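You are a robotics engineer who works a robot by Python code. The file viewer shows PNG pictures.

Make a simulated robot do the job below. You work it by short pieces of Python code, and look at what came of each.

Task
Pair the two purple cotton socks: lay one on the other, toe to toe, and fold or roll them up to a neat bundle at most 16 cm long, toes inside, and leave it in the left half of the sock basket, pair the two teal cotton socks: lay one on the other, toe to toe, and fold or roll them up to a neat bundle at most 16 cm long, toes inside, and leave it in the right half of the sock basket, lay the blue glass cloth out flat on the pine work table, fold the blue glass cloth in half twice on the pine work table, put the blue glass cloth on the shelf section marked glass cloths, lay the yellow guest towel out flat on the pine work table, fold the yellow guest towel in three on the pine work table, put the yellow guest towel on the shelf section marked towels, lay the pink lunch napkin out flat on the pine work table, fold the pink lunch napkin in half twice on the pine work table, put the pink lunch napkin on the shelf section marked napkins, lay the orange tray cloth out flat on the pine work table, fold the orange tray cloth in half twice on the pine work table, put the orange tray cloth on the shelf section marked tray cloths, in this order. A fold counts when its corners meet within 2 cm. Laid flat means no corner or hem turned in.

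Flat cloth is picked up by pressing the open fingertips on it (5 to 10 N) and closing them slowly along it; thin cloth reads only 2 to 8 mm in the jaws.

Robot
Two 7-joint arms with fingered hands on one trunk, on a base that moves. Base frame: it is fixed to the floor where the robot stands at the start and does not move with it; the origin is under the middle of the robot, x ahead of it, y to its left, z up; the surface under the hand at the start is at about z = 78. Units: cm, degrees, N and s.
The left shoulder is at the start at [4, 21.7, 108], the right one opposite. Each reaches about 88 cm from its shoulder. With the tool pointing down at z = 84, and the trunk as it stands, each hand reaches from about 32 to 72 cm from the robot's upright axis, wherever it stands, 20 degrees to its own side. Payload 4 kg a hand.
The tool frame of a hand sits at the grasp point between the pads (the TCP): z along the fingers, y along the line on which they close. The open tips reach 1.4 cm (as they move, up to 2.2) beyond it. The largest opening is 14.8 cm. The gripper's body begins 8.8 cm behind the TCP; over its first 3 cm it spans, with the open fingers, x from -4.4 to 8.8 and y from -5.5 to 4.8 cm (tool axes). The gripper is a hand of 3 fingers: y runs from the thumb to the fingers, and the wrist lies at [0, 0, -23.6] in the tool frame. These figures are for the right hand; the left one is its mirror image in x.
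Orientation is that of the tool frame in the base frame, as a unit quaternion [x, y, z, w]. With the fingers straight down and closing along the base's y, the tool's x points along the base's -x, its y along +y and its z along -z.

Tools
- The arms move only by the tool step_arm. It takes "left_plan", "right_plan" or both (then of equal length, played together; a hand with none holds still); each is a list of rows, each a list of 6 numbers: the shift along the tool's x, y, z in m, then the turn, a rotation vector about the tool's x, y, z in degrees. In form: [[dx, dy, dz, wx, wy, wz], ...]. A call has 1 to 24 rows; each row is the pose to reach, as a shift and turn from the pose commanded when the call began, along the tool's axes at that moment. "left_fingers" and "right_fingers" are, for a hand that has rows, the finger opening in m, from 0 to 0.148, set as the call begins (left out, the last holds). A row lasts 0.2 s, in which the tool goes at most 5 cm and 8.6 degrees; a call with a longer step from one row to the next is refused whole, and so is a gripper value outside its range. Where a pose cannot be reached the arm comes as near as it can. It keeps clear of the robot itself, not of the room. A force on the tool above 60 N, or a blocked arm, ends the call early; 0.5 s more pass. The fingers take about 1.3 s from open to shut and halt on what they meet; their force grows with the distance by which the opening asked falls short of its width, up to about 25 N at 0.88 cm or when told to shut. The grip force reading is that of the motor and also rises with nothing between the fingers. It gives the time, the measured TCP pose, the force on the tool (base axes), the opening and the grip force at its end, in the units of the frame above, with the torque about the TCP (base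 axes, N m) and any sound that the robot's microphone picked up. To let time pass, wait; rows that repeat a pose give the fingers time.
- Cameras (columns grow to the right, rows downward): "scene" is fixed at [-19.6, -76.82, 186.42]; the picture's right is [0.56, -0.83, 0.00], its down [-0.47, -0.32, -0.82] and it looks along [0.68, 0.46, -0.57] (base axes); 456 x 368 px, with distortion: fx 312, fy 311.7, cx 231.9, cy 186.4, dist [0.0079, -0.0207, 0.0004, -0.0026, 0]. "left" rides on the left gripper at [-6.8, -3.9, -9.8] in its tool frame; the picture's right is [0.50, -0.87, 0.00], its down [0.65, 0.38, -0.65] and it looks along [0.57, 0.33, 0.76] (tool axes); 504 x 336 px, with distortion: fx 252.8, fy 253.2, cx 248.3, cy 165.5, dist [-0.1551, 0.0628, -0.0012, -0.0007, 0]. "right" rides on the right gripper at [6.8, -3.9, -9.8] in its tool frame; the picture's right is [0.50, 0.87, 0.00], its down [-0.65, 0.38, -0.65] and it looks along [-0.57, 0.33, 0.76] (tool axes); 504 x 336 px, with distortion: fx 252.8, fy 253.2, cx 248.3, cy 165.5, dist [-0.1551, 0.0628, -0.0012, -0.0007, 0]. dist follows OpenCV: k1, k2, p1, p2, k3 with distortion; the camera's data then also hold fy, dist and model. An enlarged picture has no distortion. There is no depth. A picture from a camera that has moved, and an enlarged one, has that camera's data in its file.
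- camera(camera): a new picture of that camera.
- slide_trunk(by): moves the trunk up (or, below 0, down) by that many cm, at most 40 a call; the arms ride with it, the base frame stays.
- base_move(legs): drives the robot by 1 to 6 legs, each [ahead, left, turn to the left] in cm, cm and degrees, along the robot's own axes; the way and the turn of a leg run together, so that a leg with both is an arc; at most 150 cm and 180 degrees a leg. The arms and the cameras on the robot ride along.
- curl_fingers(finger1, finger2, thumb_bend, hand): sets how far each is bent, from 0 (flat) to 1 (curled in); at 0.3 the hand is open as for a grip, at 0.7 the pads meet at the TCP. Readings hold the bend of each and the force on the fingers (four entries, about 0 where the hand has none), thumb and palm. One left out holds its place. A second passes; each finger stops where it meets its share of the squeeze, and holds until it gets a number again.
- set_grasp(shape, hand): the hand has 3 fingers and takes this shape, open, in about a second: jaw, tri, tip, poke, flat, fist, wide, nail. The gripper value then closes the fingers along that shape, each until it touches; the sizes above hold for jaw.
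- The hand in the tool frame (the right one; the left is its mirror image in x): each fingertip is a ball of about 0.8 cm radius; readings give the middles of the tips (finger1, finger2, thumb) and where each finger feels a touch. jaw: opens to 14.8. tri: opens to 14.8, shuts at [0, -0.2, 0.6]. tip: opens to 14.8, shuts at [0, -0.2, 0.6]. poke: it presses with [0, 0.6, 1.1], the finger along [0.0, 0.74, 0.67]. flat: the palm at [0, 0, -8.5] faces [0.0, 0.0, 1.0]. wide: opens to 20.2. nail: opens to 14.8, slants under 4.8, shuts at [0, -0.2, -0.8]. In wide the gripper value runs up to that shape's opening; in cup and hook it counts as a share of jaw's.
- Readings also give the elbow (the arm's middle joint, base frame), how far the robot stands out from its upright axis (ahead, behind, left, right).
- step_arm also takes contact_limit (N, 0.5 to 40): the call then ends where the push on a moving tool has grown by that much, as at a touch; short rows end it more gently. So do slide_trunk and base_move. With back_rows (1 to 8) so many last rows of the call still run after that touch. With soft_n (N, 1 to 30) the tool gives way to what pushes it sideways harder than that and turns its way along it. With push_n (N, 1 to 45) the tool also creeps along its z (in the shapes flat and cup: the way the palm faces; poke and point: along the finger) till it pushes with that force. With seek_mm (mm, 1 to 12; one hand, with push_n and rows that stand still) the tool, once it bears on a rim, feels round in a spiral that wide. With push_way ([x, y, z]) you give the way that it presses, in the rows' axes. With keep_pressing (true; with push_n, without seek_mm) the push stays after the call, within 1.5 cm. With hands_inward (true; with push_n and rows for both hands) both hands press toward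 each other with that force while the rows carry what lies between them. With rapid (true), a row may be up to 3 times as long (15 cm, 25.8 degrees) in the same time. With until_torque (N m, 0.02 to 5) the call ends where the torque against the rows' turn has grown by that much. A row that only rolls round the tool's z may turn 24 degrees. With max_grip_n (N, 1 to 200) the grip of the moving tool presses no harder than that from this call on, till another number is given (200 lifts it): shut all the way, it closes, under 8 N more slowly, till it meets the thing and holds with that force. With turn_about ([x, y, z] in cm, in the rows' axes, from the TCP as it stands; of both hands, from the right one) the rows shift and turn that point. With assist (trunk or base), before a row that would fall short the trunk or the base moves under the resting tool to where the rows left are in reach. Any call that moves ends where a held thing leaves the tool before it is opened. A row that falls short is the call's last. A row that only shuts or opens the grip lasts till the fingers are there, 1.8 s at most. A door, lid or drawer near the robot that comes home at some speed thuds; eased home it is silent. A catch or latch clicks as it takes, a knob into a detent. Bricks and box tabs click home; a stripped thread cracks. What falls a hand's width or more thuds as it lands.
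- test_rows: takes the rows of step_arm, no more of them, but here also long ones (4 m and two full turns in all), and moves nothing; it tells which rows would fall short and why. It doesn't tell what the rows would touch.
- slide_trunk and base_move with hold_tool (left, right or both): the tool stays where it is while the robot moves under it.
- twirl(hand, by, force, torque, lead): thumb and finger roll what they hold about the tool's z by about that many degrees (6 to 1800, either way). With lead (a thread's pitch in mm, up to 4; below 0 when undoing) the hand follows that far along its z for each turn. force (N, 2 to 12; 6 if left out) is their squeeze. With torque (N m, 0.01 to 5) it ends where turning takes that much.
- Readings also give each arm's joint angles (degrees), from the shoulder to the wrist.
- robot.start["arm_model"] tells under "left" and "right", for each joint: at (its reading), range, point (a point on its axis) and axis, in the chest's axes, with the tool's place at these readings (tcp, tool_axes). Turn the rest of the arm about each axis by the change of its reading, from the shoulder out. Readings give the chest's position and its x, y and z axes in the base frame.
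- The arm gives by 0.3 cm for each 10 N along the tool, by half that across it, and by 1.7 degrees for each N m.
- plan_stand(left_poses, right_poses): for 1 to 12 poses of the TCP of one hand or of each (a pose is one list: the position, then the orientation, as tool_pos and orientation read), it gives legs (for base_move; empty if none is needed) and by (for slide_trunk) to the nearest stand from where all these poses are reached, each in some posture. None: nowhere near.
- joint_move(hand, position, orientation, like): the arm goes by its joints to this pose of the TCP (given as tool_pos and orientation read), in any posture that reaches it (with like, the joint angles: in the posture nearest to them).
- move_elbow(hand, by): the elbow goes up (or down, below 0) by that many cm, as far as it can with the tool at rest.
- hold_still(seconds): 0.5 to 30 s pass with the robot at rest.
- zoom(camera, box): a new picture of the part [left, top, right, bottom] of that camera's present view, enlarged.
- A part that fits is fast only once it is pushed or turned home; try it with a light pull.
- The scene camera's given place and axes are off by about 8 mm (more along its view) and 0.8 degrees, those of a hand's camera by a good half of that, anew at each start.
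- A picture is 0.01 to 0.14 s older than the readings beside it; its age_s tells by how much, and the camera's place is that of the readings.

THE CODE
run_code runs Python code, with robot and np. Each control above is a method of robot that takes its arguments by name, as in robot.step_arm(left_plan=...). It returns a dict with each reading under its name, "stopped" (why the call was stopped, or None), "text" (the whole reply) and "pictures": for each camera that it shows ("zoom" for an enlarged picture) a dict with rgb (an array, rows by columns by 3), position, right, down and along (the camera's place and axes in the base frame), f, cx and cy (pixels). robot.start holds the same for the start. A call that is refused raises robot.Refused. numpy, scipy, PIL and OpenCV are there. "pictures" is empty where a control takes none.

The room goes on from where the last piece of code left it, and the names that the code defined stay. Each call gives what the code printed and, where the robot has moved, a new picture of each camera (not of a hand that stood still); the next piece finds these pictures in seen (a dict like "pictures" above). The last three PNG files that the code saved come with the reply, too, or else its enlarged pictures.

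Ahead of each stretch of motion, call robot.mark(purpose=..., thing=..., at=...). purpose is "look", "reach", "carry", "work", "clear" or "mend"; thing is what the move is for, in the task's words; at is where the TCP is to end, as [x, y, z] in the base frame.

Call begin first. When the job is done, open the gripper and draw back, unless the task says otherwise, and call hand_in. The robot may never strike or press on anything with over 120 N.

Request:
begin()

```text
The code runs in /workdir/runs/start0.
clock: 0.0
left_tool_pos: [53.19, 15.24, 98.66]
left_orientation: [0.0, 1.0, 0.0, 0.001]
left_wrist_force: [0.1, 0.0, -0.3]
left_ft_torque: [-0.01, -0.03, -0.01]
left_gripper_width: 14.78
left_finger_force: 0.0
left_shape: jaw
left_bend: [0.3, 0.3, 0.3]
left_finger forces: [0.0, 0.0, 0.1, 0.0, 0.0, 0.0]
left_fingertips: [[-6.98, 4.08, 0.57], [7.11, 4.11, 0.64], [0.03, -8.19, 0.57]]
left_joint angles: [108.8, 29.7, -93.5, 87.2, -114.5, 119.0, -72.4]
left_elbow: [35.49, 37.15, 118.31]
right_tool_pos: [45.2, -25.91, 98.62]
right_orientation: [0.0, 1.0, 0.001, -0.001]
right_wrist_force: [0.6, -0.5, 0.7]
right_ft_torque: [0.0, 0.0, 0.01]
right_gripper_width: 14.77
right_finger_force: 0.0
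right_shape: jaw
right_bend: [0.3, 0.3, 0.3]
right_finger forces: [0.1, 0.1, 0.0, 0.1, 0.1, 0.0]
right_fingertips: [[7.06, 4.11, 0.62], [-7.13, 4.09, 0.58], [0.01, -8.2, 0.61]]
right_joint angles: [100.9, 49.4, -77.6, 107.5, -128.3, 136.7, 99.3]
right_elbow: [29.54, -47.42, 113.71]
trunk travel left (down, up): [-25.0, 25.6]
robot x, y, heading: [-0.09, -0.21, -0.1]
stands out: [62.6, 27.6, 43.9, 54.7]
chest position: [0.48, -0.02, 107.9]
chest axes: [[1.0, 0.0, -0.0047], [0.0, 1.0, 0.0006], [0.0047, -0.0006, 1.0]]
at 0 s; pictures: scene, right, left
```

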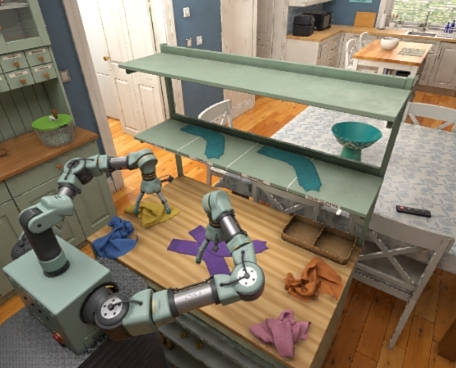

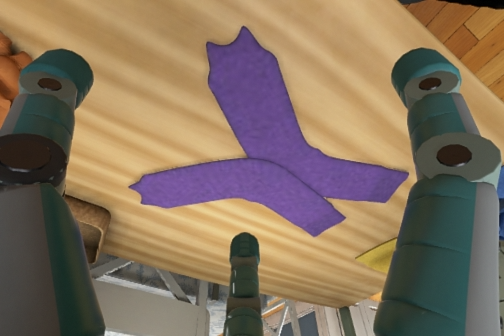

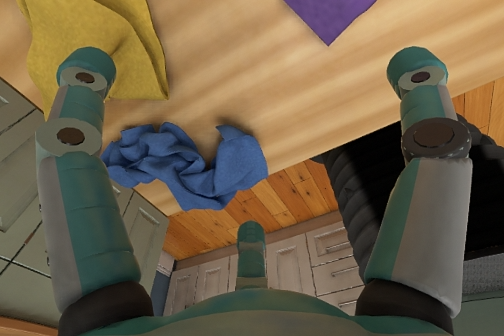

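```python
import json, os
from PIL import Image
print(robot.start.keys())
for k,v in robot.start['pictures'].items():
    print(k,{a:(b if a!='rgb' else b.shape) for a,b in v.items()})
print(robot.start['arm_model'])
z=robot.zoom(camera='scene',box=[60,120,380,368])
print({a:(b if a!='rgb' else b.shape) for a,b in z['pictures']['zoom'].items()})
z=robot.zoom(camera='scene',box=[120,100,260,210])
z=robot.zoom(camera='scene',box=[250,140,390,250])
```

```text
dict_keys(['stopped', 'text', 'clock', 'left_tool_pos', 'left_orientation', 'left_wrist_force', 'left_ft_torque', 'left_gripper_width', 'left_finger_force', 'left_shape', 'left_bend', 'left_finger forces', 'left_fingertips', 'left_joint angles', 'left_elbow', 'right_tool_pos', 'right_orientation', 'right_wrist_force', 'right_ft_torque', 'right_gripper_width', 'right_finger_force', 'right_shape', 'right_bend', 'right_finger forces', 'right_fingertips', 'right_joint angles', 'right_elbow', 'trunk travel left (down, up)', 'robot x, y, heading', 'stands out', 'chest position', 'chest axes', 'pictures', 'arm_model'])
scene {'position': array([-19.6 , -76.82, 186.42]), 'right': array([ 0.5595, -0.8288,  0.    ]), 'down': array([-0.4735, -0.3196, -0.8208]), 'along': array([ 0.6803,  0.4592, -0.5713]), 'f': 312.0, 'cx': 231.9, 'cy': 186.4, 'fy': 311.7, 'dist': array([ 0.0079, -0.0207,  0.0004, -0.0026,  0.    ]), 'model': 'radial', 'age_s': 0.085, 'rgb': (368, 456, 3)}
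right {'position': array([ 38.51, -29.95, 108.38]), 'right': array([-0.4999,  0.8661,  0.0011]), 'down': array([0.6565, 0.3782, 0.6527]), 'along': array([ 0.5649,  0.327 , -0.7576]), 'f': 252.8, 'cx': 248.3, 'cy': 165.5, 'fy': 253.2, 'dist': array([-0.1551,  0.0628, -0.0012, -0.0007,  0.    ]), 'model': 'radial', 'age_s': 0.046, 'rgb': (336, 504, 3)}
left {'position': array([ 59.92,  11.42, 108.3 ]), 'right': array([-4.996e-01, -8.663e-01, -8.000e-04]), 'down': array([-0.6552,  0.3773,  0.6545]), 'along': array([-0.5667,  0.3275, -0.7561]), 'f': 252.8, 'cx': 248.3, 'cy': 165.5, 'fy': 253.2, 'dist': array([-0.1551,  0.0628, -0.0012, -0.0007,  0.    ]), 'model': 'radial', 'age_s': 0.04, 'rgb': (336, 504, 3)}
{'left': {'at': [108.77, 29.69, -93.49, 87.2, -114.48, 118.96, -72.37], 'range': [[-66.0, 170.0], [-23.0, 147.0], [-147.0, 147.0], [2.0, 144.0], [-164.0, 164.0], [-164.0, 164.0], [-172.0, 172.0]], 'point': [[3.49, 14.7, 0.09], [3.49, 21.72, 0.09], [12.49, 27.15, 3.19], [34.95, 37.21, 10.74], [42.02, 31.34, 12.62], [51.97, 15.44, 14.85], [52.02, 15.44, 9.35]], 'axis': [[0.0, -1.0, 0.0006], [-0.3262, 0.0005, 0.9453], [-0.8212, -0.4955, -0.2831], [0.2971, 0.0523, -0.9534], [-0.5267, 0.8418, -0.118], [0.2576, 0.8257, 0.5019], [-0.0087, 0.0006, 1.0]], 'slides': [False, False, False, False, False, False, False], 'tcp': [52.18, 15.42, -8.71], 'tool_axes': [[-1.0, -0.0003, -0.0087], [-0.0003, 1.0, -0.0006], [0.0087, -0.0006, -1.0]]}, 'right': {'at': [100.91, 49.36, -77.61, 107.52, -128.26, 136.74, 99.35], 'range': [[-66.0, 170.0], [-23.0, 147.0], [-147.0, 147.0], [2.0, 144.0], [-164.0, 164.0], [-164.0, 164.0], [-172.0, 172.0]], 'point': [[3.49, -14.58, 0.11], [3.49, -21.59, 0.11], [10.49, -29.91, 1.5], [28.89, -47.39, 5.8], [35.44, -41.57, 9.15], [44.15, -25.79, 14.8], [44.2,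 -25.79, 9.3]], 'axis': [[0.0, -1.0, 0.0006], [0.1939, -0.0006, -0.981], [0.639, -0.7587, 0.1267], [-0.3492, -0.1393, 0.9266], [0.4613, 0.8352, 0.2994], [-0.1366, 0.8542, -0.5017], [0.0084, -0.0005, -1.0]], 'slides': [False, False, False, False, False, False, False], 'tcp': [44.35, -25.8, -8.76], 'tool_axes': [[-1.0, -0.0002, -0.0084], [-0.0002, 1.0, -0.0005], [0.0084, -0.0005, -1.0]]}}
{'position': array([-19.6 , -76.82, 186.42]), 'right': array([ 0.5595, -0.8288,  0.    ]), 'down': array([-0.4735, -0.3196, -0.8208]), 'along': array([ 0.6803,  0.4592, -0.5713]), 'f': 443.7, 'cx': 243.7, 'cy': 103.7, 'age_s': 0.085, 'rgb': (373, 456, 3)}
at 0 s; pictures: 002_zoom.png, 003_zoom.png, 004_zoom.png
```

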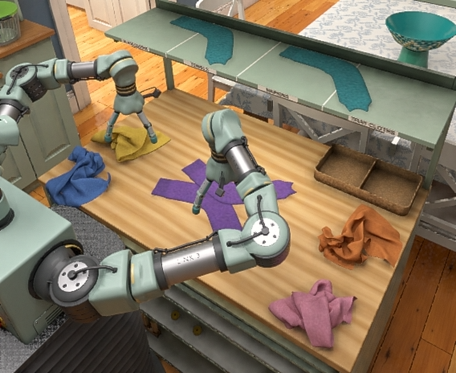

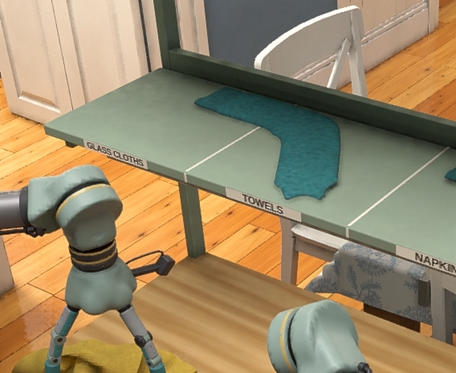

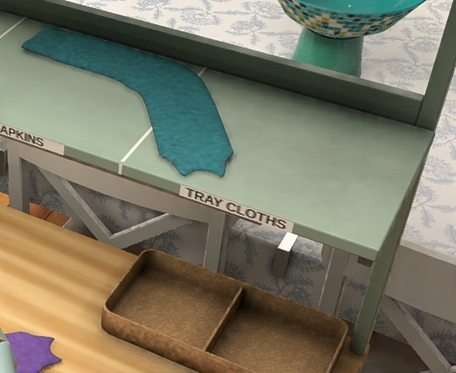

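```python
import cv2
from scipy.spatial.transform import Rotation as Rot, Slerp
np.set_printoptions(precision=2, suppress=True, linewidth=150)
def Kd(p):
    K=np.array([[p['f'],0,p['cx']],[0,p.get('fy',p['f']),p['cy']],[0,0,1.]])
    d=np.array(p.get('dist',np.zeros(5)),float)
    return K,d
def Rc(p): return np.array([p['right'],p['down'],p['along']],float)
def ray(p,uv):
    K,d=Kd(p)
    u=cv2.undistortPointsIter(np.array(uv,float).reshape(-1,1,2),K,d,None,None,(3,100,1e-9)).reshape(-1,2)
    r=np.c_[u,np.ones(len(u))]@Rc(p)
    return r/np.linalg.norm(r,axis=1)[:,None]
def onz(p,uv,z):
    r=ray(p,uv); o=np.array(p['position'],float)
    t=(z-o[2])/r[:,2]
    return o+r*t[:,None]
def proj(p,P):
    P=np.array(P,float).reshape(-1,3)
    c=(P-p['position'])@Rc(p).T
    K,d=Kd(p)
    x=c[:,0]/c[:,2]; y=c[:,1]/c[:,2]; r2=x*x+y*y
    k=1+d[0]*r2+d[1]*r2*r2+d[4]*r2**3
    xd=x*k+2*d[2]*x*y+d[3]*(r2+2*x*x); yd=y*k+d[2]*(r2+2*y*y)+2*d[3]*x*y
    uv=np.c_[K[0,0]*xd+K[0,2],K[1,1]*yd+K[1,2]]
    uv[(c[:,2]<=0.5)|(r2>3)]=-1e4
    return uv
def tri(obs):
    A=np.zeros((3,3));b=np.zeros(3)
    for p,uv in obs:
        r=ray(p,uv)[0]; M=np.eye(3)-np.outer(r,r); A+=M; b+=M@p['position']
    X=np.linalg.solve(A,b)
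    return X,[float(np.linalg.norm(np.cross(X-p['position'],ray(p,uv)[0]))) for p,uv in obs]
def ortho(p,z,xr=(20,100),yr=(-70,60),s=7,name=None,grid=10):
    # picture: up = +x, left = +y
    H=int((xr[1]-xr[0])*s);W=int((yr[1]-yr[0])*s)
    X=xr[1]-(np.arange(H)+.5)/s; Y=yr[1]-(np.arange(W)+.5)/s
    XX,YY=np.meshgrid(X,Y,indexing='ij')
    uv=proj(p,np.c_[XX.ravel(),YY.ravel(),np.full(XX.size,z)]).astype(np.float32)
    im=cv2.remap(np.ascontiguousarray(p['rgb']),uv[:,0].reshape(H,W),uv[:,1].reshape(H,W),cv2.INTER_CUBIC)
    raw=im.copy()
    if grid:
        ov=im.copy()
        for x in range(int(np.ceil(xr[0]/grid)*grid),int(xr[1])+1,grid):
            r=int((xr[1]-x)*s); cv2.line(ov,(0,r),(W,r),(255,255,255),1)
        for y in range(int(np.ceil(yr[0]/grid)*grid),int(yr[1])+1,grid):
            c=int((yr[1]-y)*s); cv2.line(ov,(c,0),(c,H),(255,255,255),1)
        im=cv2.addWeighted(ov,.35,im,.65,0)
        for x in range(int(np.ceil(xr[0]/grid)*grid),int(xr[1])+1,grid):
            r=int((xr[1]-x)*s); cv2.putText(im,str(x),(2,r-2),0,.4,(0,0,0),2);cv2.putText(im,str(x),(2,r-2),0,.4,(255,255,0),1)
        for y in range(int(np.ceil(yr[0]/grid)*grid),int(yr[1])+1,grid):
            c=int((yr[1]-y)*s); cv2.putText(im,str(y),(c+2,12),0,.4,(0,0,0),2);cv2.putText(im,str(y),(c+2,12),0,.4,(255,255,0),1)
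    if name: Image.fromarray(im).save(name)
    return im,raw
def zm(cam,box): return robot.zoom(camera=cam,box=list(map(int,box)))['pictures']['zoom']
def save(im,name,k=1):
    if k!=1: im=cv2.resize(im,None,fx=k,fy=k,interpolation=cv2.INTER_CUBIC)
    Image.fromarray(im).save(name)
S0=robot.start['pictures']
ortho(S0['scene'],78,(10,110),(-80,70),6,'o1.png')
ortho(S0['right'],78,(10,110),(-80,70),6,'o2.png')
ortho(S0['left'],78,(10,110),(-80,70),6,'o3.png');
```

```text
at 0 s; pictures: o1.png, o2.png, o3.png
```

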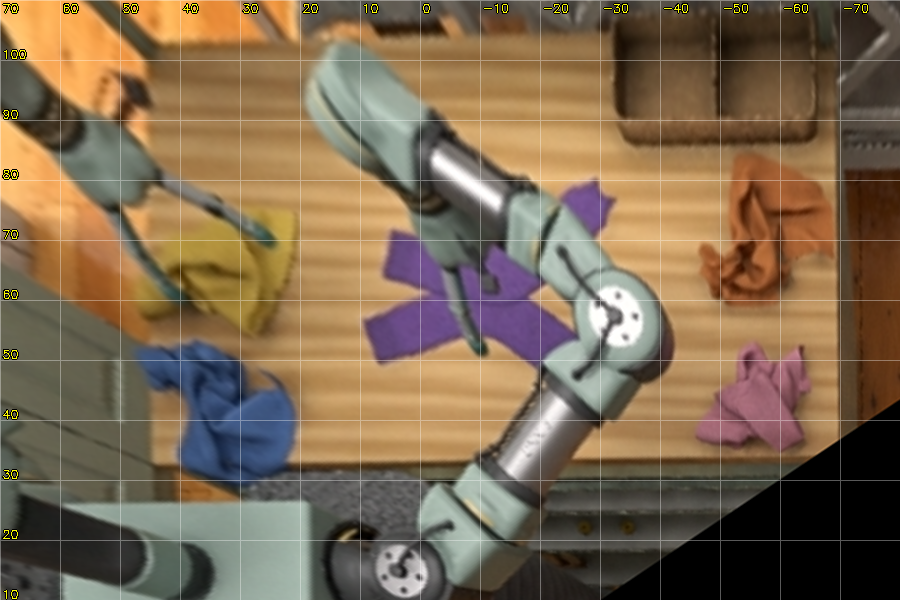

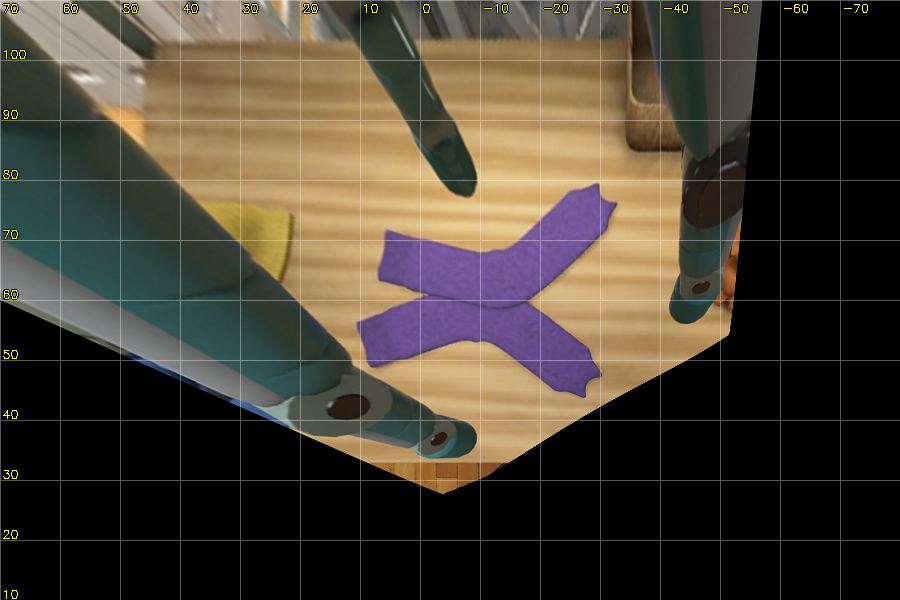

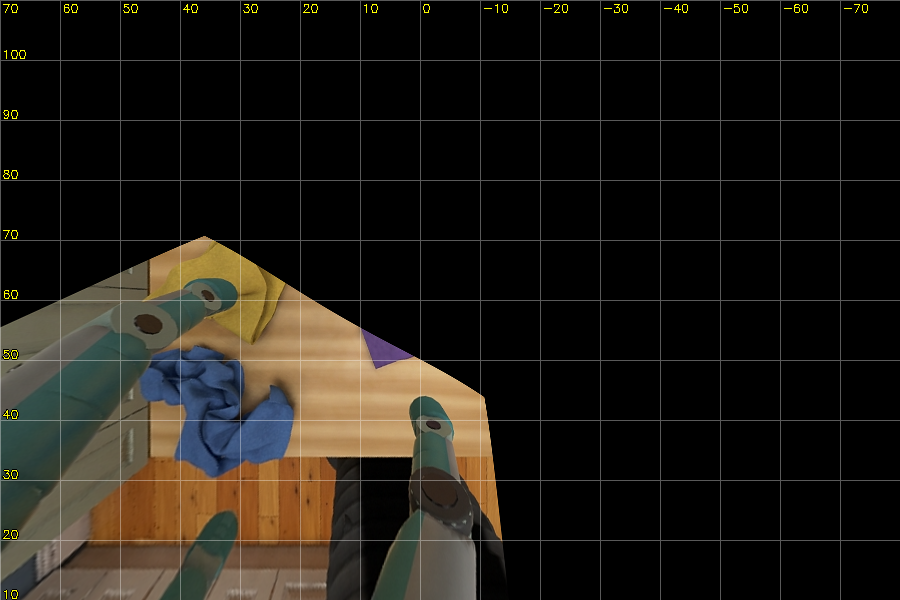

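```python
zr=zm('right',[110,10,430,250])
ortho(zr,78.3,(38,86),(-38,18),16,'o1.png',grid=5)
save(S0['scene']['rgb'],'s.png',3)
save(S0['right']['rgb'],'r.png',2)
```

```text
at 0 s; pictures: o1.png, s.png, r.png
```

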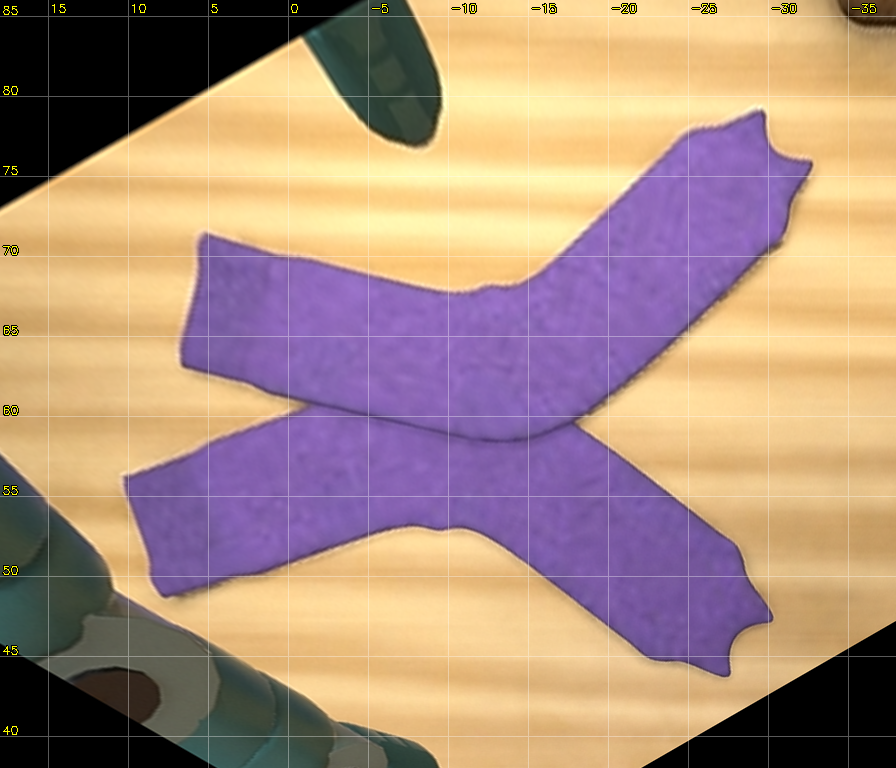

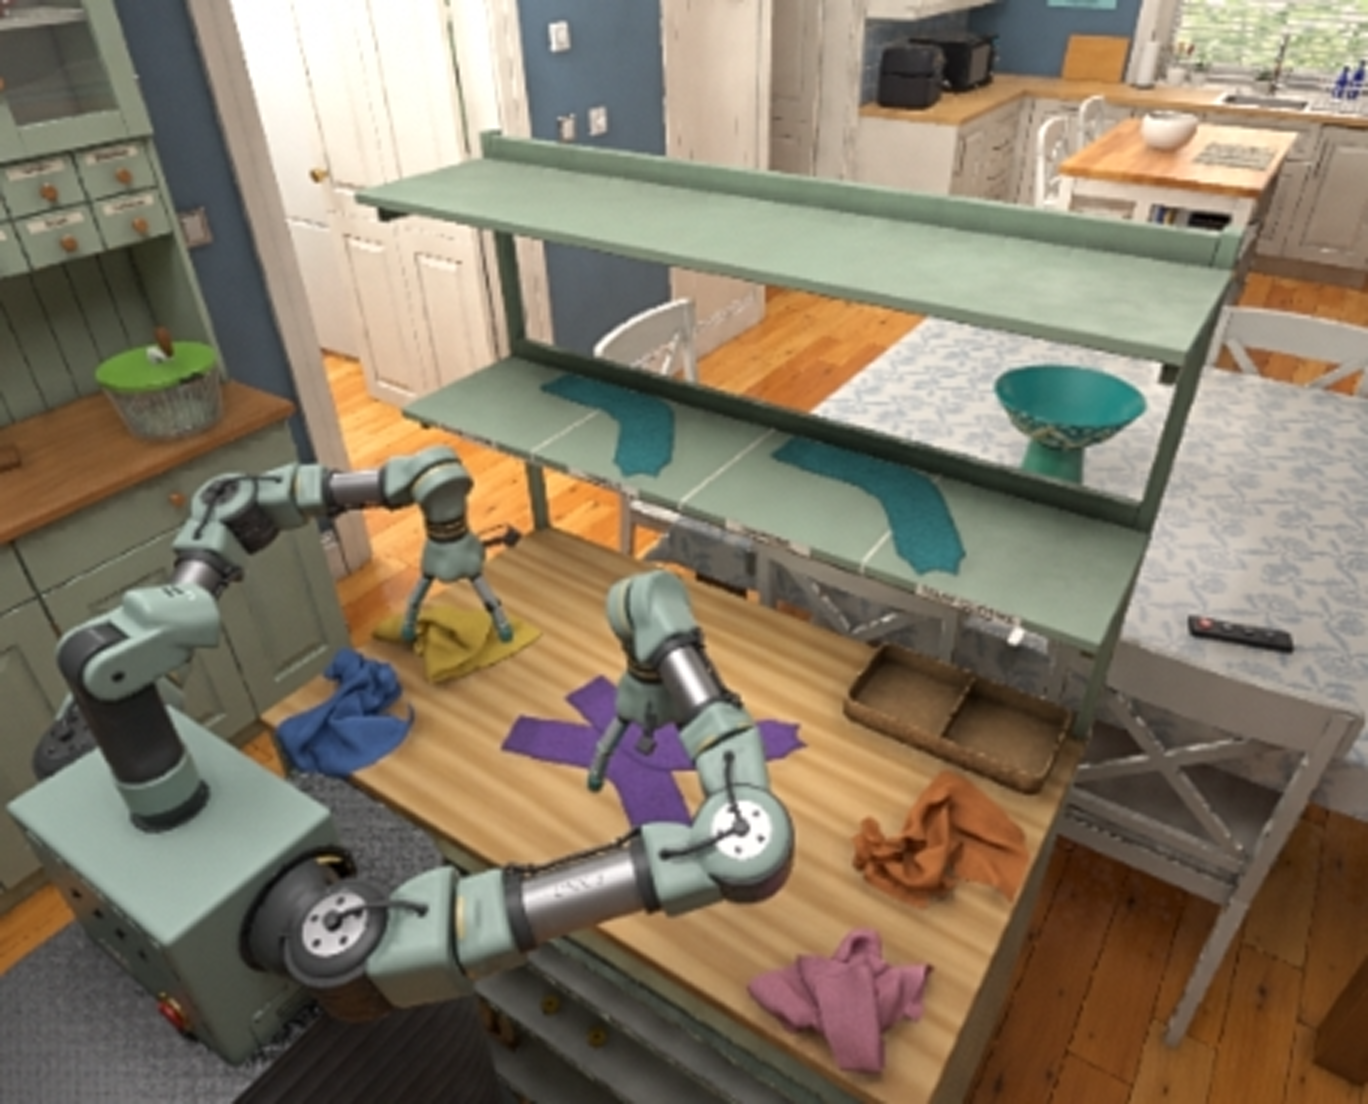

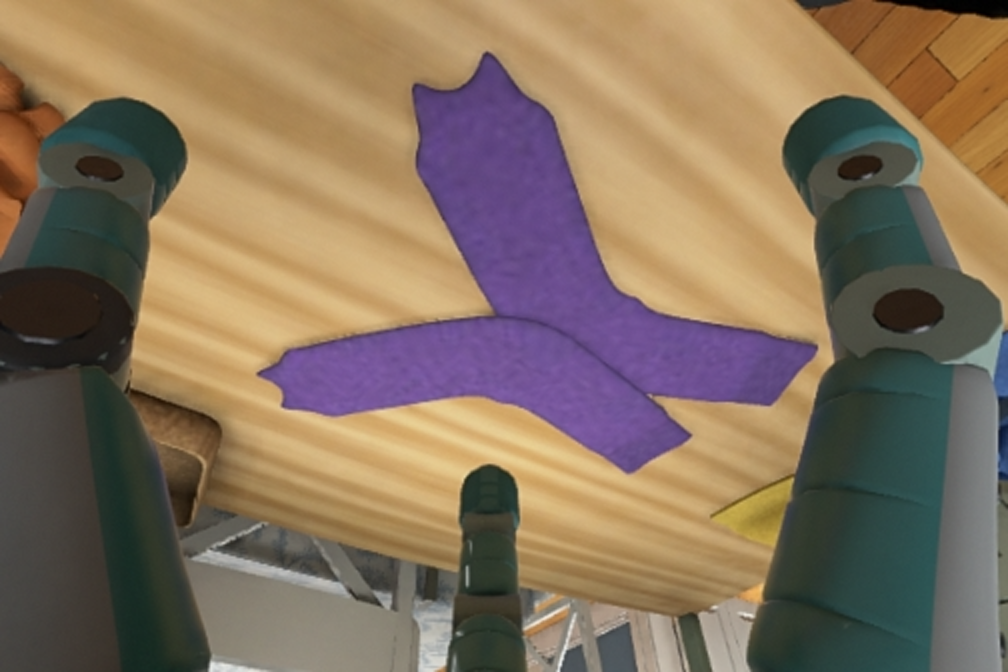

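```python
sc=S0['scene']
def px(u,v,k=3): return [(u+.5)/k-.5,(v+.5)/k-.5]
print('post base',onz(sc,[px(540,530),px(1078,738)],78))
for z in (105,108,110,112,114,116):
    print(z,onz(sc,[px(512,357),px(403,410),px(1098,640),px(1145,533)],z)[:,:2].ravel())
for z in (142,145,148,150,152):
    print(z,onz(sc,[px(485,157),px(356,193),px(1184,352),px(1230,270)],z)[:,:2].ravel())
print('table',onz(sc,[px(262,714),px(1085,745),px(945,1080)],78))
```

```text
post base [[100.21  44.19  78.  ]
 [102.41 -67.89  78.  ]]
105 [119.76  66.43  88.02  65.7   92.16 -67.22 123.65 -66.35]
108 [114.63  61.15  84.06  60.45  88.04 -67.57 118.37 -66.74]
110 [111.2   57.63  81.41  56.95  85.3  -67.81 114.85 -66.99]
112 [107.78  54.11  78.77  53.45  82.55 -68.04 111.34 -67.25]
114 [104.36  50.59  76.13  49.95  79.8  -68.28 107.82 -67.51]
116 [100.93  47.07  73.48  46.45  77.06 -68.51 104.3  -67.77]
142 [135.    82.93  98.42  80.67 103.88 -65.68 142.08 -65.  ]
145 [124.55  72.14  90.45  70.04  95.54 -66.43 131.17 -65.8 ]
148 [114.11  61.35  82.47  59.4   87.2  -67.18 120.25 -66.6 ]
150 [107.15  54.16  77.16  52.31  81.64 -67.69 112.97 -67.13]
152 [100.19  46.97  71.85  45.22  76.08 -68.19 105.69 -67.66]
table [[ 33.25  44.53  78.  ]
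 [101.49 -69.24  78.  ]
 [ 40.11 -70.43  78.  ]]
at 0 s; pictures: none, as the robot has not moved
```

```python
ST={'r':robot.start}
def upd(r):
    if 'left_tool_pos' in r: ST['r']=r
    return r
def cur(h):
    r=ST['r']; return np.array(r[h+'_tool_pos'],float),Rot.from_quat(r[h+'_orientation'])
def ori(yaw=180,tilt=0,tdir=0):
    # yaw: heading of tool y (thumb->fingers); tilt: fingers lean toward heading tdir
    a=np.radians(yaw); y=np.array([np.cos(a),np.sin(a),0]); z=np.array([0,0,-1.]); x=np.cross(y,z)
    R=Rot.from_matrix(np.c_[x,y,z])
    t=np.radians(tdir); ax=np.array([np.sin(t),-np.cos(t),0])
    return Rot.from_rotvec(ax*np.radians(tilt))*R
def rel(base,pose):
    p0,R0=base; p,R=pose
    return list(map(float,np.r_[R0.inv().apply(np.array(p,float)-p0)/100,np.degrees((R0.inv()*R).as_rotvec())]))
def test(**k):
    a={h+'_plan':[rel(cur(h),q) for q in v] for h,v in k.items()}
    r=robot.test_rows(**a); print(r['text']); return r
print(ori(180,30,0).apply([0,0,1]))
test(right=[((x,-24,79.7),ori(180)) for x in (66,68,70,72,74,76,78)]);
test(left=[((x,3,79.7),ori(180)) for x in (64,66,68,70,72)]);
print(robot.plan_stand(right_poses=[[76,-24,79.7]+list(ori(180).as_quat())],left_poses=[[69,3,79.7]+list(ori(180).as_quat())])['text'])
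zm('scene',[0,240,230,368]);
```

```text
[ 0.5   0.   -0.87]
right hand would fall short: row 3, 4, 5, 6, 7 (row 3: the arm is stretched; short by 1.5 cm and 0.0 degrees; no clear posture reaches the last pose from here; it does with the base 20.0 cm ahead and 0.0 to the left; with assist the robot looks for a place from which the rows are in reach)
right fingertips at the last pose, as now bent (base frame): [[73.9, -31.1, 79.3], [73.9, -16.9, 79.3], [86.2, -24.0, 79.3]]
left hand would fall short: row 3, 4, 5 (row 3: the arm is stretched; short by 2.1 cm and 0.0 degrees; no clear posture reaches the last pose from here; it does with the base 20.0 cm ahead and 0.0 to the left; it does with the tool turned by [0.0, -30.0, 0.0] degrees about the base axes; with assist the robot looks for a place from which the rows are in reach)
left fingertips at the last pose, as now bent (base frame): [[67.7, 10.2, 79.2], [67.7, -4.0, 79.2], [80.0, 3.1, 79.2]]
legs: None
by: None
at 0 s; pictures: scene, 009_zoom.png
```

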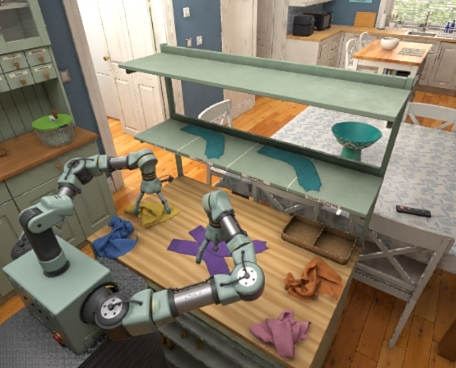

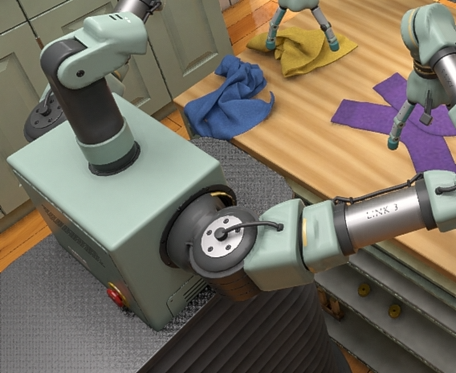

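```python
g=lambda im,ga=.5:(255*(im/255.)**ga).astype(np.uint8)
save(g(S0['left']['rgb']),'l.png',2)
z=zm('scene',[0,240,260,368]); save(g(z['rgb'],.55),'s.png',2)
z=zm('scene',[130,268,330,368]); save(g(z['rgb'],.55),'s2.png',2)
print(robot.plan_stand(right_poses=[[76,-24,79.7]+list(ori(180).as_quat())])['text'])
print(robot.plan_stand(right_poses=[[80,-45,118.7]+list(ori(180).as_quat())])['text'])
print(robot.plan_stand(right_poses=[[71,-22,79.7]+list(ori(180).as_quat())],left_poses=[[69,3,79.7]+list(ori(180).as_quat())])['text'])
```

```text
legs: [[0.0, -7.5, 0.0], [0.0, 0.0, 60.0]]
by: 0.0
legs: [[0.0, -37.5, 0.0], [0.0, 0.0, 60.0]]
by: 20.0
legs: None
by: None
at 0 s; pictures: scene, l.png, s.png, s2.png
```

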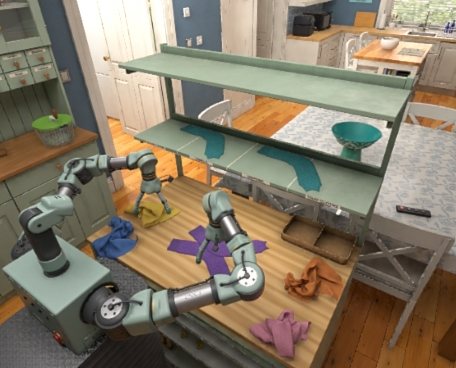

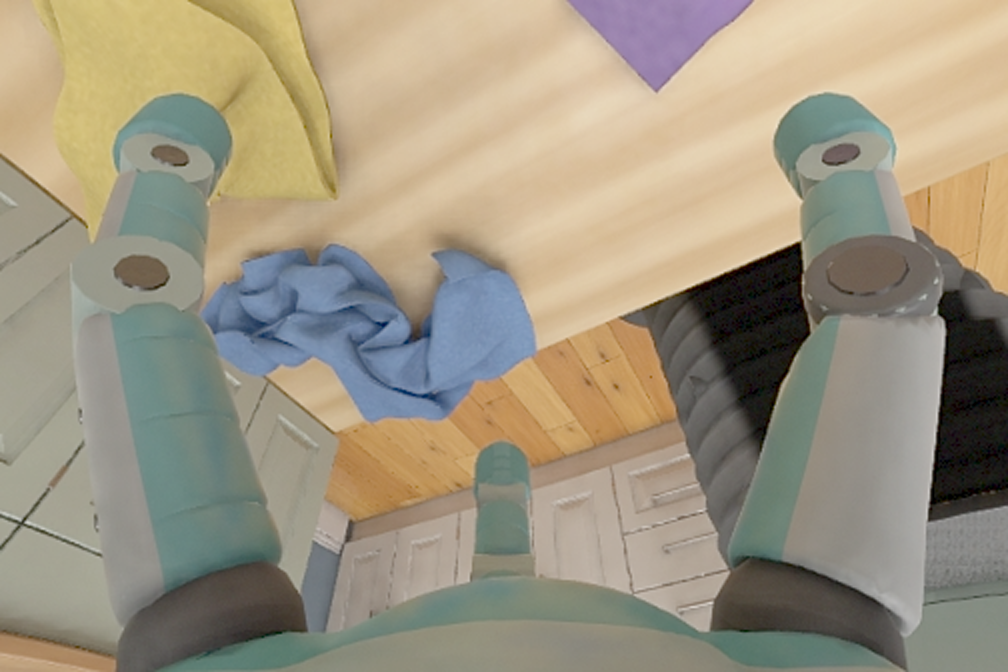

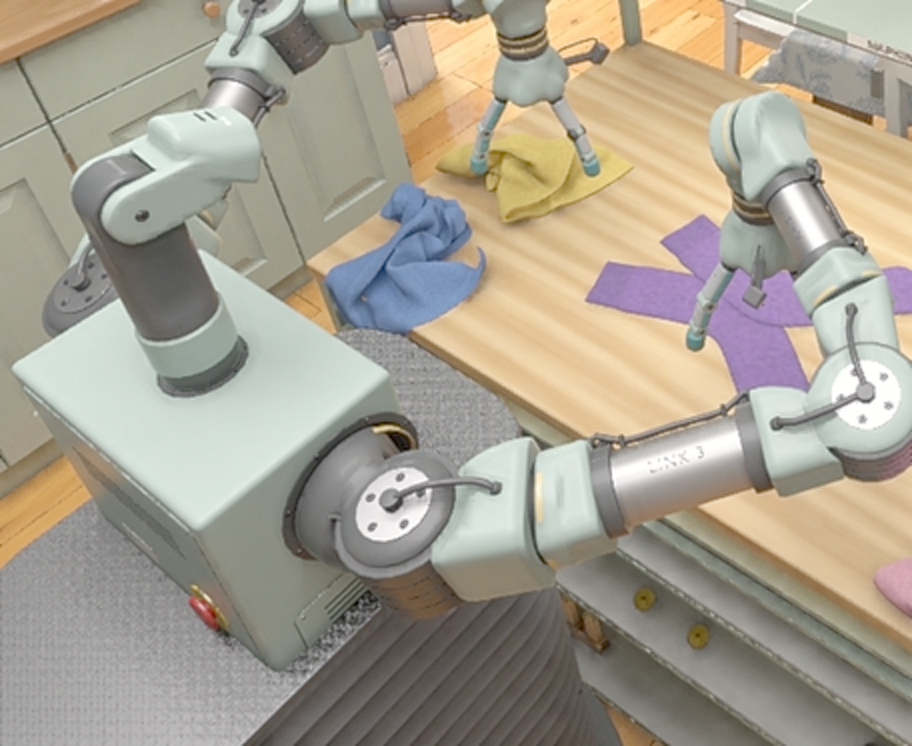

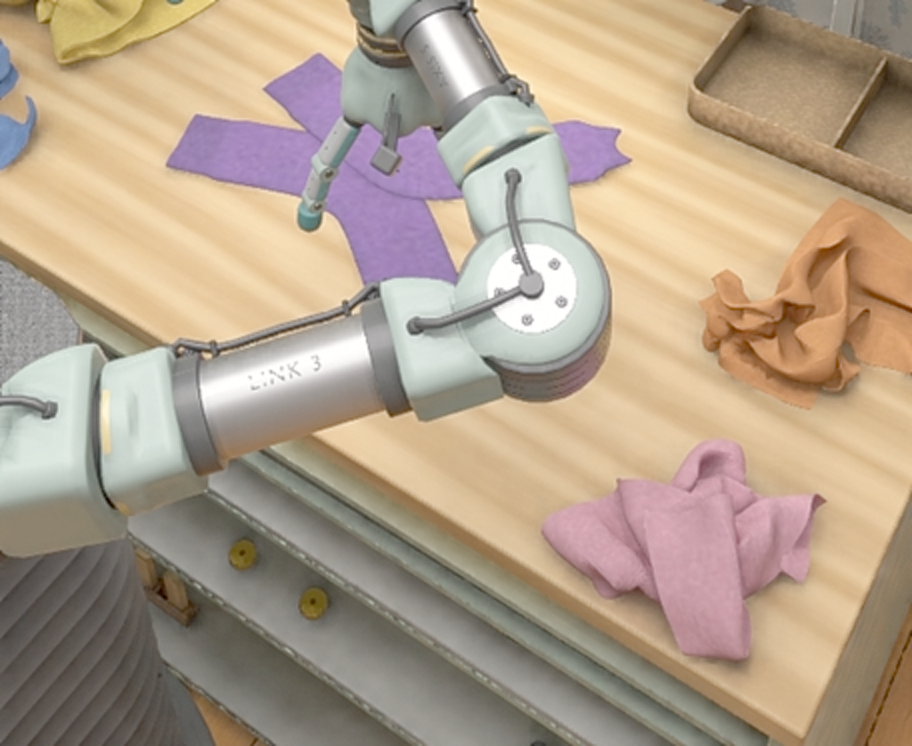

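```python
L0=S0['left']
for z in (70,75,80,85,90,95):
    a=onz(L0,[px(935,519,2),px(1005,494,2)],z)
    b=onz(sc,[px(345,780),px(400,810),px(440,860),px(290,1040),px(370,960),px(0,990),px(50,930)],z)
    print(z,a[:,:2].ravel(),'|',b[:,:2].ravel())
for x in (70,72,74,76,78,80,82,84,86,88,90):
    print(x,robot.plan_stand(right_poses=[[x,-24,79.7]+list(ori(180).as_quat())])['text'].replace('\n',' '))
zs=zm('scene',[150,105,340,205])
ortho(zs,117,(68,108),(-70,48),9,'o1.png',grid=5);
```

```text
70 [-43.42 -15.97 -39.42 -25.36] | [ 35.29  29.05  36.04  16.87  32.91   4.64   3.41  -0.02  16.31   0.37 -13.92  37.09  -5.57  40.69]
75 [-29.93 -12.39 -26.46 -20.56] | [ 32.93  24.5   33.65  12.85  30.66   1.14   2.42  -3.32  14.76  -2.94 -14.16  32.19  -6.18  35.64]
80 [-16.44  -8.82 -13.49 -15.76] | [ 30.57  19.96  31.26   8.83  28.4   -2.36   1.43  -6.62  13.22  -6.26 -14.41  27.3   -6.78  30.6 ]
85 [ -2.95  -5.24  -0.52 -10.96] | [ 28.22  15.41  28.87   4.8   26.15  -5.86   0.45  -9.92  11.68  -9.57 -14.65  22.41  -7.38  25.55]
90 [10.54 -1.67 12.45 -6.15] | [ 25.86  10.86  26.48   0.78  23.89  -9.36  -0.54 -13.21  10.14 -12.89 -14.9   17.52  -7.98  20.5 ]
95 [24.03  1.91 25.42 -1.35] | [ 23.5    6.32  24.09  -3.25  21.64 -12.85  -1.53 -16.51   8.6  -16.2  -15.14  12.63  -8.59  15.46]
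70 legs: [[0.0, 0.0, 60.0]] by: 0.0
72 legs: [[0.0, -7.5, 0.0], [0.0, 0.0, 60.0]] by: 0.0
74 legs: [[0.0, -7.5, 0.0], [0.0, 0.0, 60.0]] by: 0.0
76 legs: [[0.0, -7.5, 0.0], [0.0, 0.0, 60.0]] by: 0.0
78 legs: [[0.0, -7.5, 0.0], [0.0, 0.0, 60.0]] by: 0.0
80 legs: [[0.0, -7.5, 0.0], [0.0, 0.0, 60.0]] by: 0.0
82 legs: None by: None
84 legs: None by: None
86 legs: None by: None
88 legs: None by: None
90 legs: None by: None
at 0 s; pictures: scene, o1.png
```

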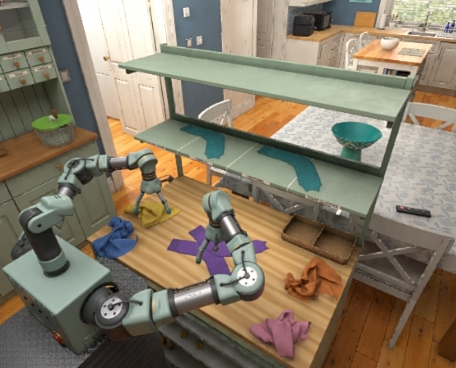

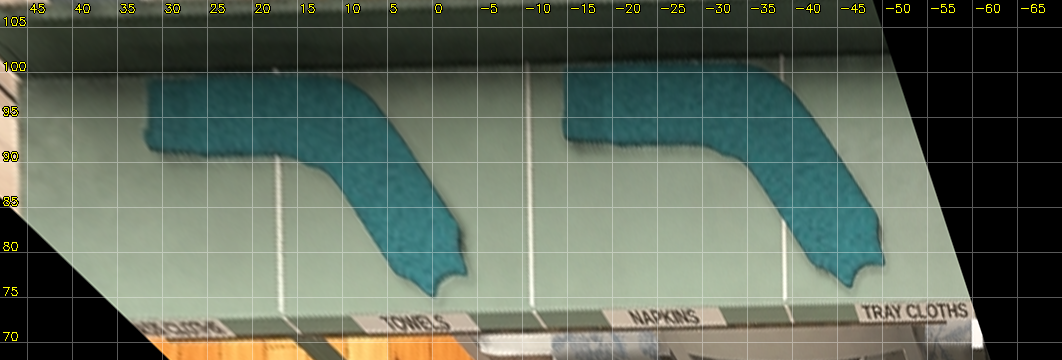

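```python
HH=('left','right')
def brief(r,hs=HH):
    for h in hs:
        print(h[0].upper(),'p',r[h+'_tool_pos'],'F',r[h+'_wrist_force'],'w',r[h+'_gripper_width'],'g',r[h+'_finger_force'],'q',np.round(r[h+'_joint angles']).astype(int).tolist(),'el',np.round(r[h+'_elbow']).astype(int).tolist())
    if r.get('stopped'): print('STOPPED',r['stopped'])
    for l in r['text'].split('\n'):
        if any(w in l.lower() for w in('short','sound','heard','thud','bump','block')): print('  !',l)
def dense(start,wps,rnd=4.):
    # polyline of poses with rounded corners -> dense samples; u = waypoint index
    P=[start]+[(np.array(p,float),R) for p,R in wps]
    pts=np.array([q[0] for q in P]); n=len(P)-1
    u=np.linspace(0,n,n*60+1)
    pos=np.array([np.interp(u,np.arange(n+1),pts[:,k]) for k in range(3)]).T
    for i in range(1,n):
        a=np.linalg.norm(pts[i]-pts[i-1]); b=np.linalg.norm(pts[i+1]-pts[i])
        if a<1e-3 or b<1e-3 or rnd<=0: continue
        fa=min(.5,rnd/a); fb=min(.5,rnd/b)
        A=pts[i]+(pts[i-1]-pts[i])*fa; B=pts[i]+(pts[i+1]-pts[i])*fb
        m=(u>=i-fa)&(u<=i+fb); uu=u[m]
        t=np.where(uu<i,.5*(uu-(i-fa))/fa,.5+.5*(uu-i)/fb)[:,None]
        pos[m]=(1-t)**2*A+2*t*(1-t)*pts[i]+t**2*B
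    rot=Slerp(np.arange(n+1),Rot.from_quat([q[1].as_quat() for q in P]))(u)
    return pos,rot
def plan(left=None,right=None,v=4.5,w=8.,rnd=4.,start=None):
    W={h:x for h,x in zip(HH,(left,right)) if x}
    D={h:dense((start or {}).get(h) or cur(h),x,rnd) for h,x in W.items()}
    N=max(len(d[0]) for d in D.values())
    for h,(p,R) in list(D.items()):
        if len(p)!=N:
            t=np.linspace(0,len(p)-1,N)
            D[h]=(np.array([np.interp(t,np.arange(len(p)),p[:,k]) for k in range(3)]).T,Slerp(np.arange(len(p)),R)(t))
    c=np.zeros(N-1)
    for p,R in D.values():
        c=np.maximum(c,np.maximum(np.linalg.norm(np.diff(p,axis=0),axis=1)/v,np.degrees((R[:-1].inv()*R[1:]).magnitude())/w))
    s=np.r_[0,np.cumsum(c+1e-9)]; T=s[-1]
    n=max(1,int(np.ceil(T+1.0))) if T>.6 else 1
    sp=np.ones(n)
    if n>=3: sp[0]=.55; sp[-1]=.45
    ss=np.cumsum(sp)/sp.sum()*T
    t=np.clip(np.interp(ss,s,np.arange(N)),0,N-1)
    out={}
    for h,(p,R) in D.items():
        pp=np.array([np.interp(t,np.arange(N),p[:,k]) for k in range(3)]).T; RR=Slerp(np.arange(N),R)(t)
        out[h]=[(pp[i],RR[i]) for i in range(n)]
    return out
def play(rows,lf=None,rf=None,quiet=False,**kw):
    n=len(next(iter(rows.values()))); k=int(np.ceil(n/24)); m=int(np.ceil(n/k)); i=0
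    while i<n:
        a={h+'_plan':[rel(cur(h),q) for q in v[i:i+m]] for h,v in rows.items()}
        if i==0:
            if lf is not None: a['left_fingers']=lf/100
            if rf is not None: a['right_fingers']=rf/100
        r=upd(robot.step_arm(**a,**kw)); i+=m
        if r.get('stopped'): break
    if not quiet or r.get('stopped'): brief(r,list(rows))
    return r
def go(left=None,right=None,lf=None,rf=None,v=4.5,w=8.,rnd=4.,**kw):
    return play(plan(left,right,v,w,rnd),lf,rf,**kw)
def mark(p,t,at): robot.mark(purpose=p,thing=t,at=[float(x) for x in at])
def base_pose(): return np.array(ST['r']['robot x, y, heading'],float)
def base_to(x,y,hd,**kw):
    x0,y0,h0=base_pose(); th=np.radians(hd-h0); d=np.array([x-x0,y-y0])
    a=-np.radians(h0)-th/2; d=np.array([[np.cos(a),-np.sin(a)],[np.sin(a),np.cos(a)]])@d
    if abs(th)>1e-4: d=d*(th/2)/np.sin(th/2)
    r=upd(robot.base_move(legs=[[float(d[0]),float(d[1]),float(hd-h0)]],**kw)); print('base',r['robot x, y, heading'],r.get('stopped')); return r
def cam(c): return robot.camera(camera=c)['pictures'][c]
mark('reach','purple cotton sock',[66.6,3.3,86])
r=base_to(0,0,-10); brief(r)
test(left=[((66.6,3.3,86),ori(77)),((66.6,3.3,79.5),ori(77))]);
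r=go(left=[((65.5,3.3,87),ori(77))],right=[((42,-47,94),ori(135))],lf=5,rf=5)
print(r['left_fingertips'])
```

```text
base [-0.29, 0.04, -9.7] None
L p [55.05, 6.29, 98.6] F [-0.5, -0.7, 1.0] w 14.78 g 0.0 q [109, 30, -94, 87, -114, 119, -72] el [41, 31, 119]
R p [40.29, -32.9, 98.67] F [-0.2, -0.1, -0.6] w 14.77 g 0.0 q [101, 49, -78, 108, -128, 137, 99] el [21, -52, 114]
every row is in reach
left fingertips at the last pose, as now bent (base frame): [[74.3, 5.8, 79.1], [60.5, 9.0, 79.1], [64.6, -4.6, 79.1]]
L p [65.3, 3.38, 87.21] F [-0.3, -0.1, -0.5] w 4.94 g 0.0 q [96, 17, -98, 56, -116, 107, -88] el [44, 22, 111]
R p [41.7, -47.01, 94.13] F [-0.7, -0.1, -0.3] w 5.03 g 0.1 q [105, 60, -93, 93, -125, 123, 26] el [15, -55, 113]
[[-2.93, 1.59, 0.56], [2.85, 1.54, 0.64], [-0.02, -3.35, 0.54]]
at 4 s; pictures: scene, right, left
```

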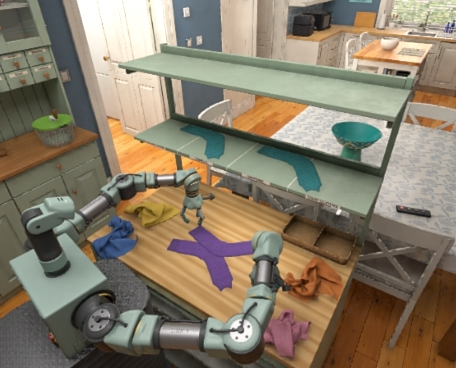

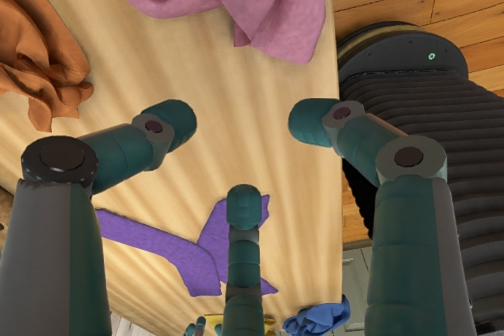

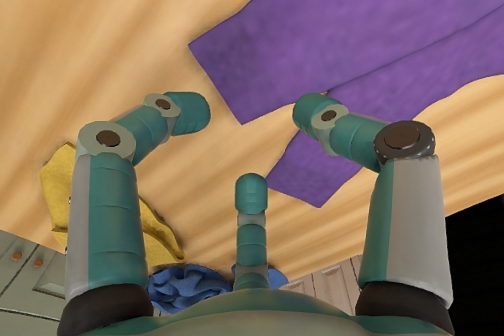

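```python
P=seen
ortho(P['left'],78.2,(45,78),(-20,20),20,'o1.png',grid=5)
print(onz(P['left'],[[189,45],[241,125],[269,188],[319,208]],78.2))
print(tri([(P['left'],[189,45]),(S0['right'],[315.3,236])]),tri([(P['left'],[241,125]),(S0['right'],[345,217.5])]),tri([(P['left'],[319,208]),(S0['left'],[328.5,46]),(S0['right'],[408,172.5])]))
save(g(P['right']['rgb'],.6),'r.png',2)
```

```text
[[70.59  4.39 78.2 ]
 [63.17  6.32 78.2 ]
 [55.5   9.53 78.2 ]
 [48.87  7.36 78.2 ]]
(array([70.46,  4.4 , 78.85]), [0.2686129963141773, 0.2686129963141735]) (array([63.16,  6.35, 78.29]), [0.07389028209707482, 0.07389028209707725]) (array([48.67,  7.4 , 78.27]), [0.18420727511914237, 0.13445912307295457, 0.1245927404980211])
at 4 s; pictures: o1.png, r.png
```

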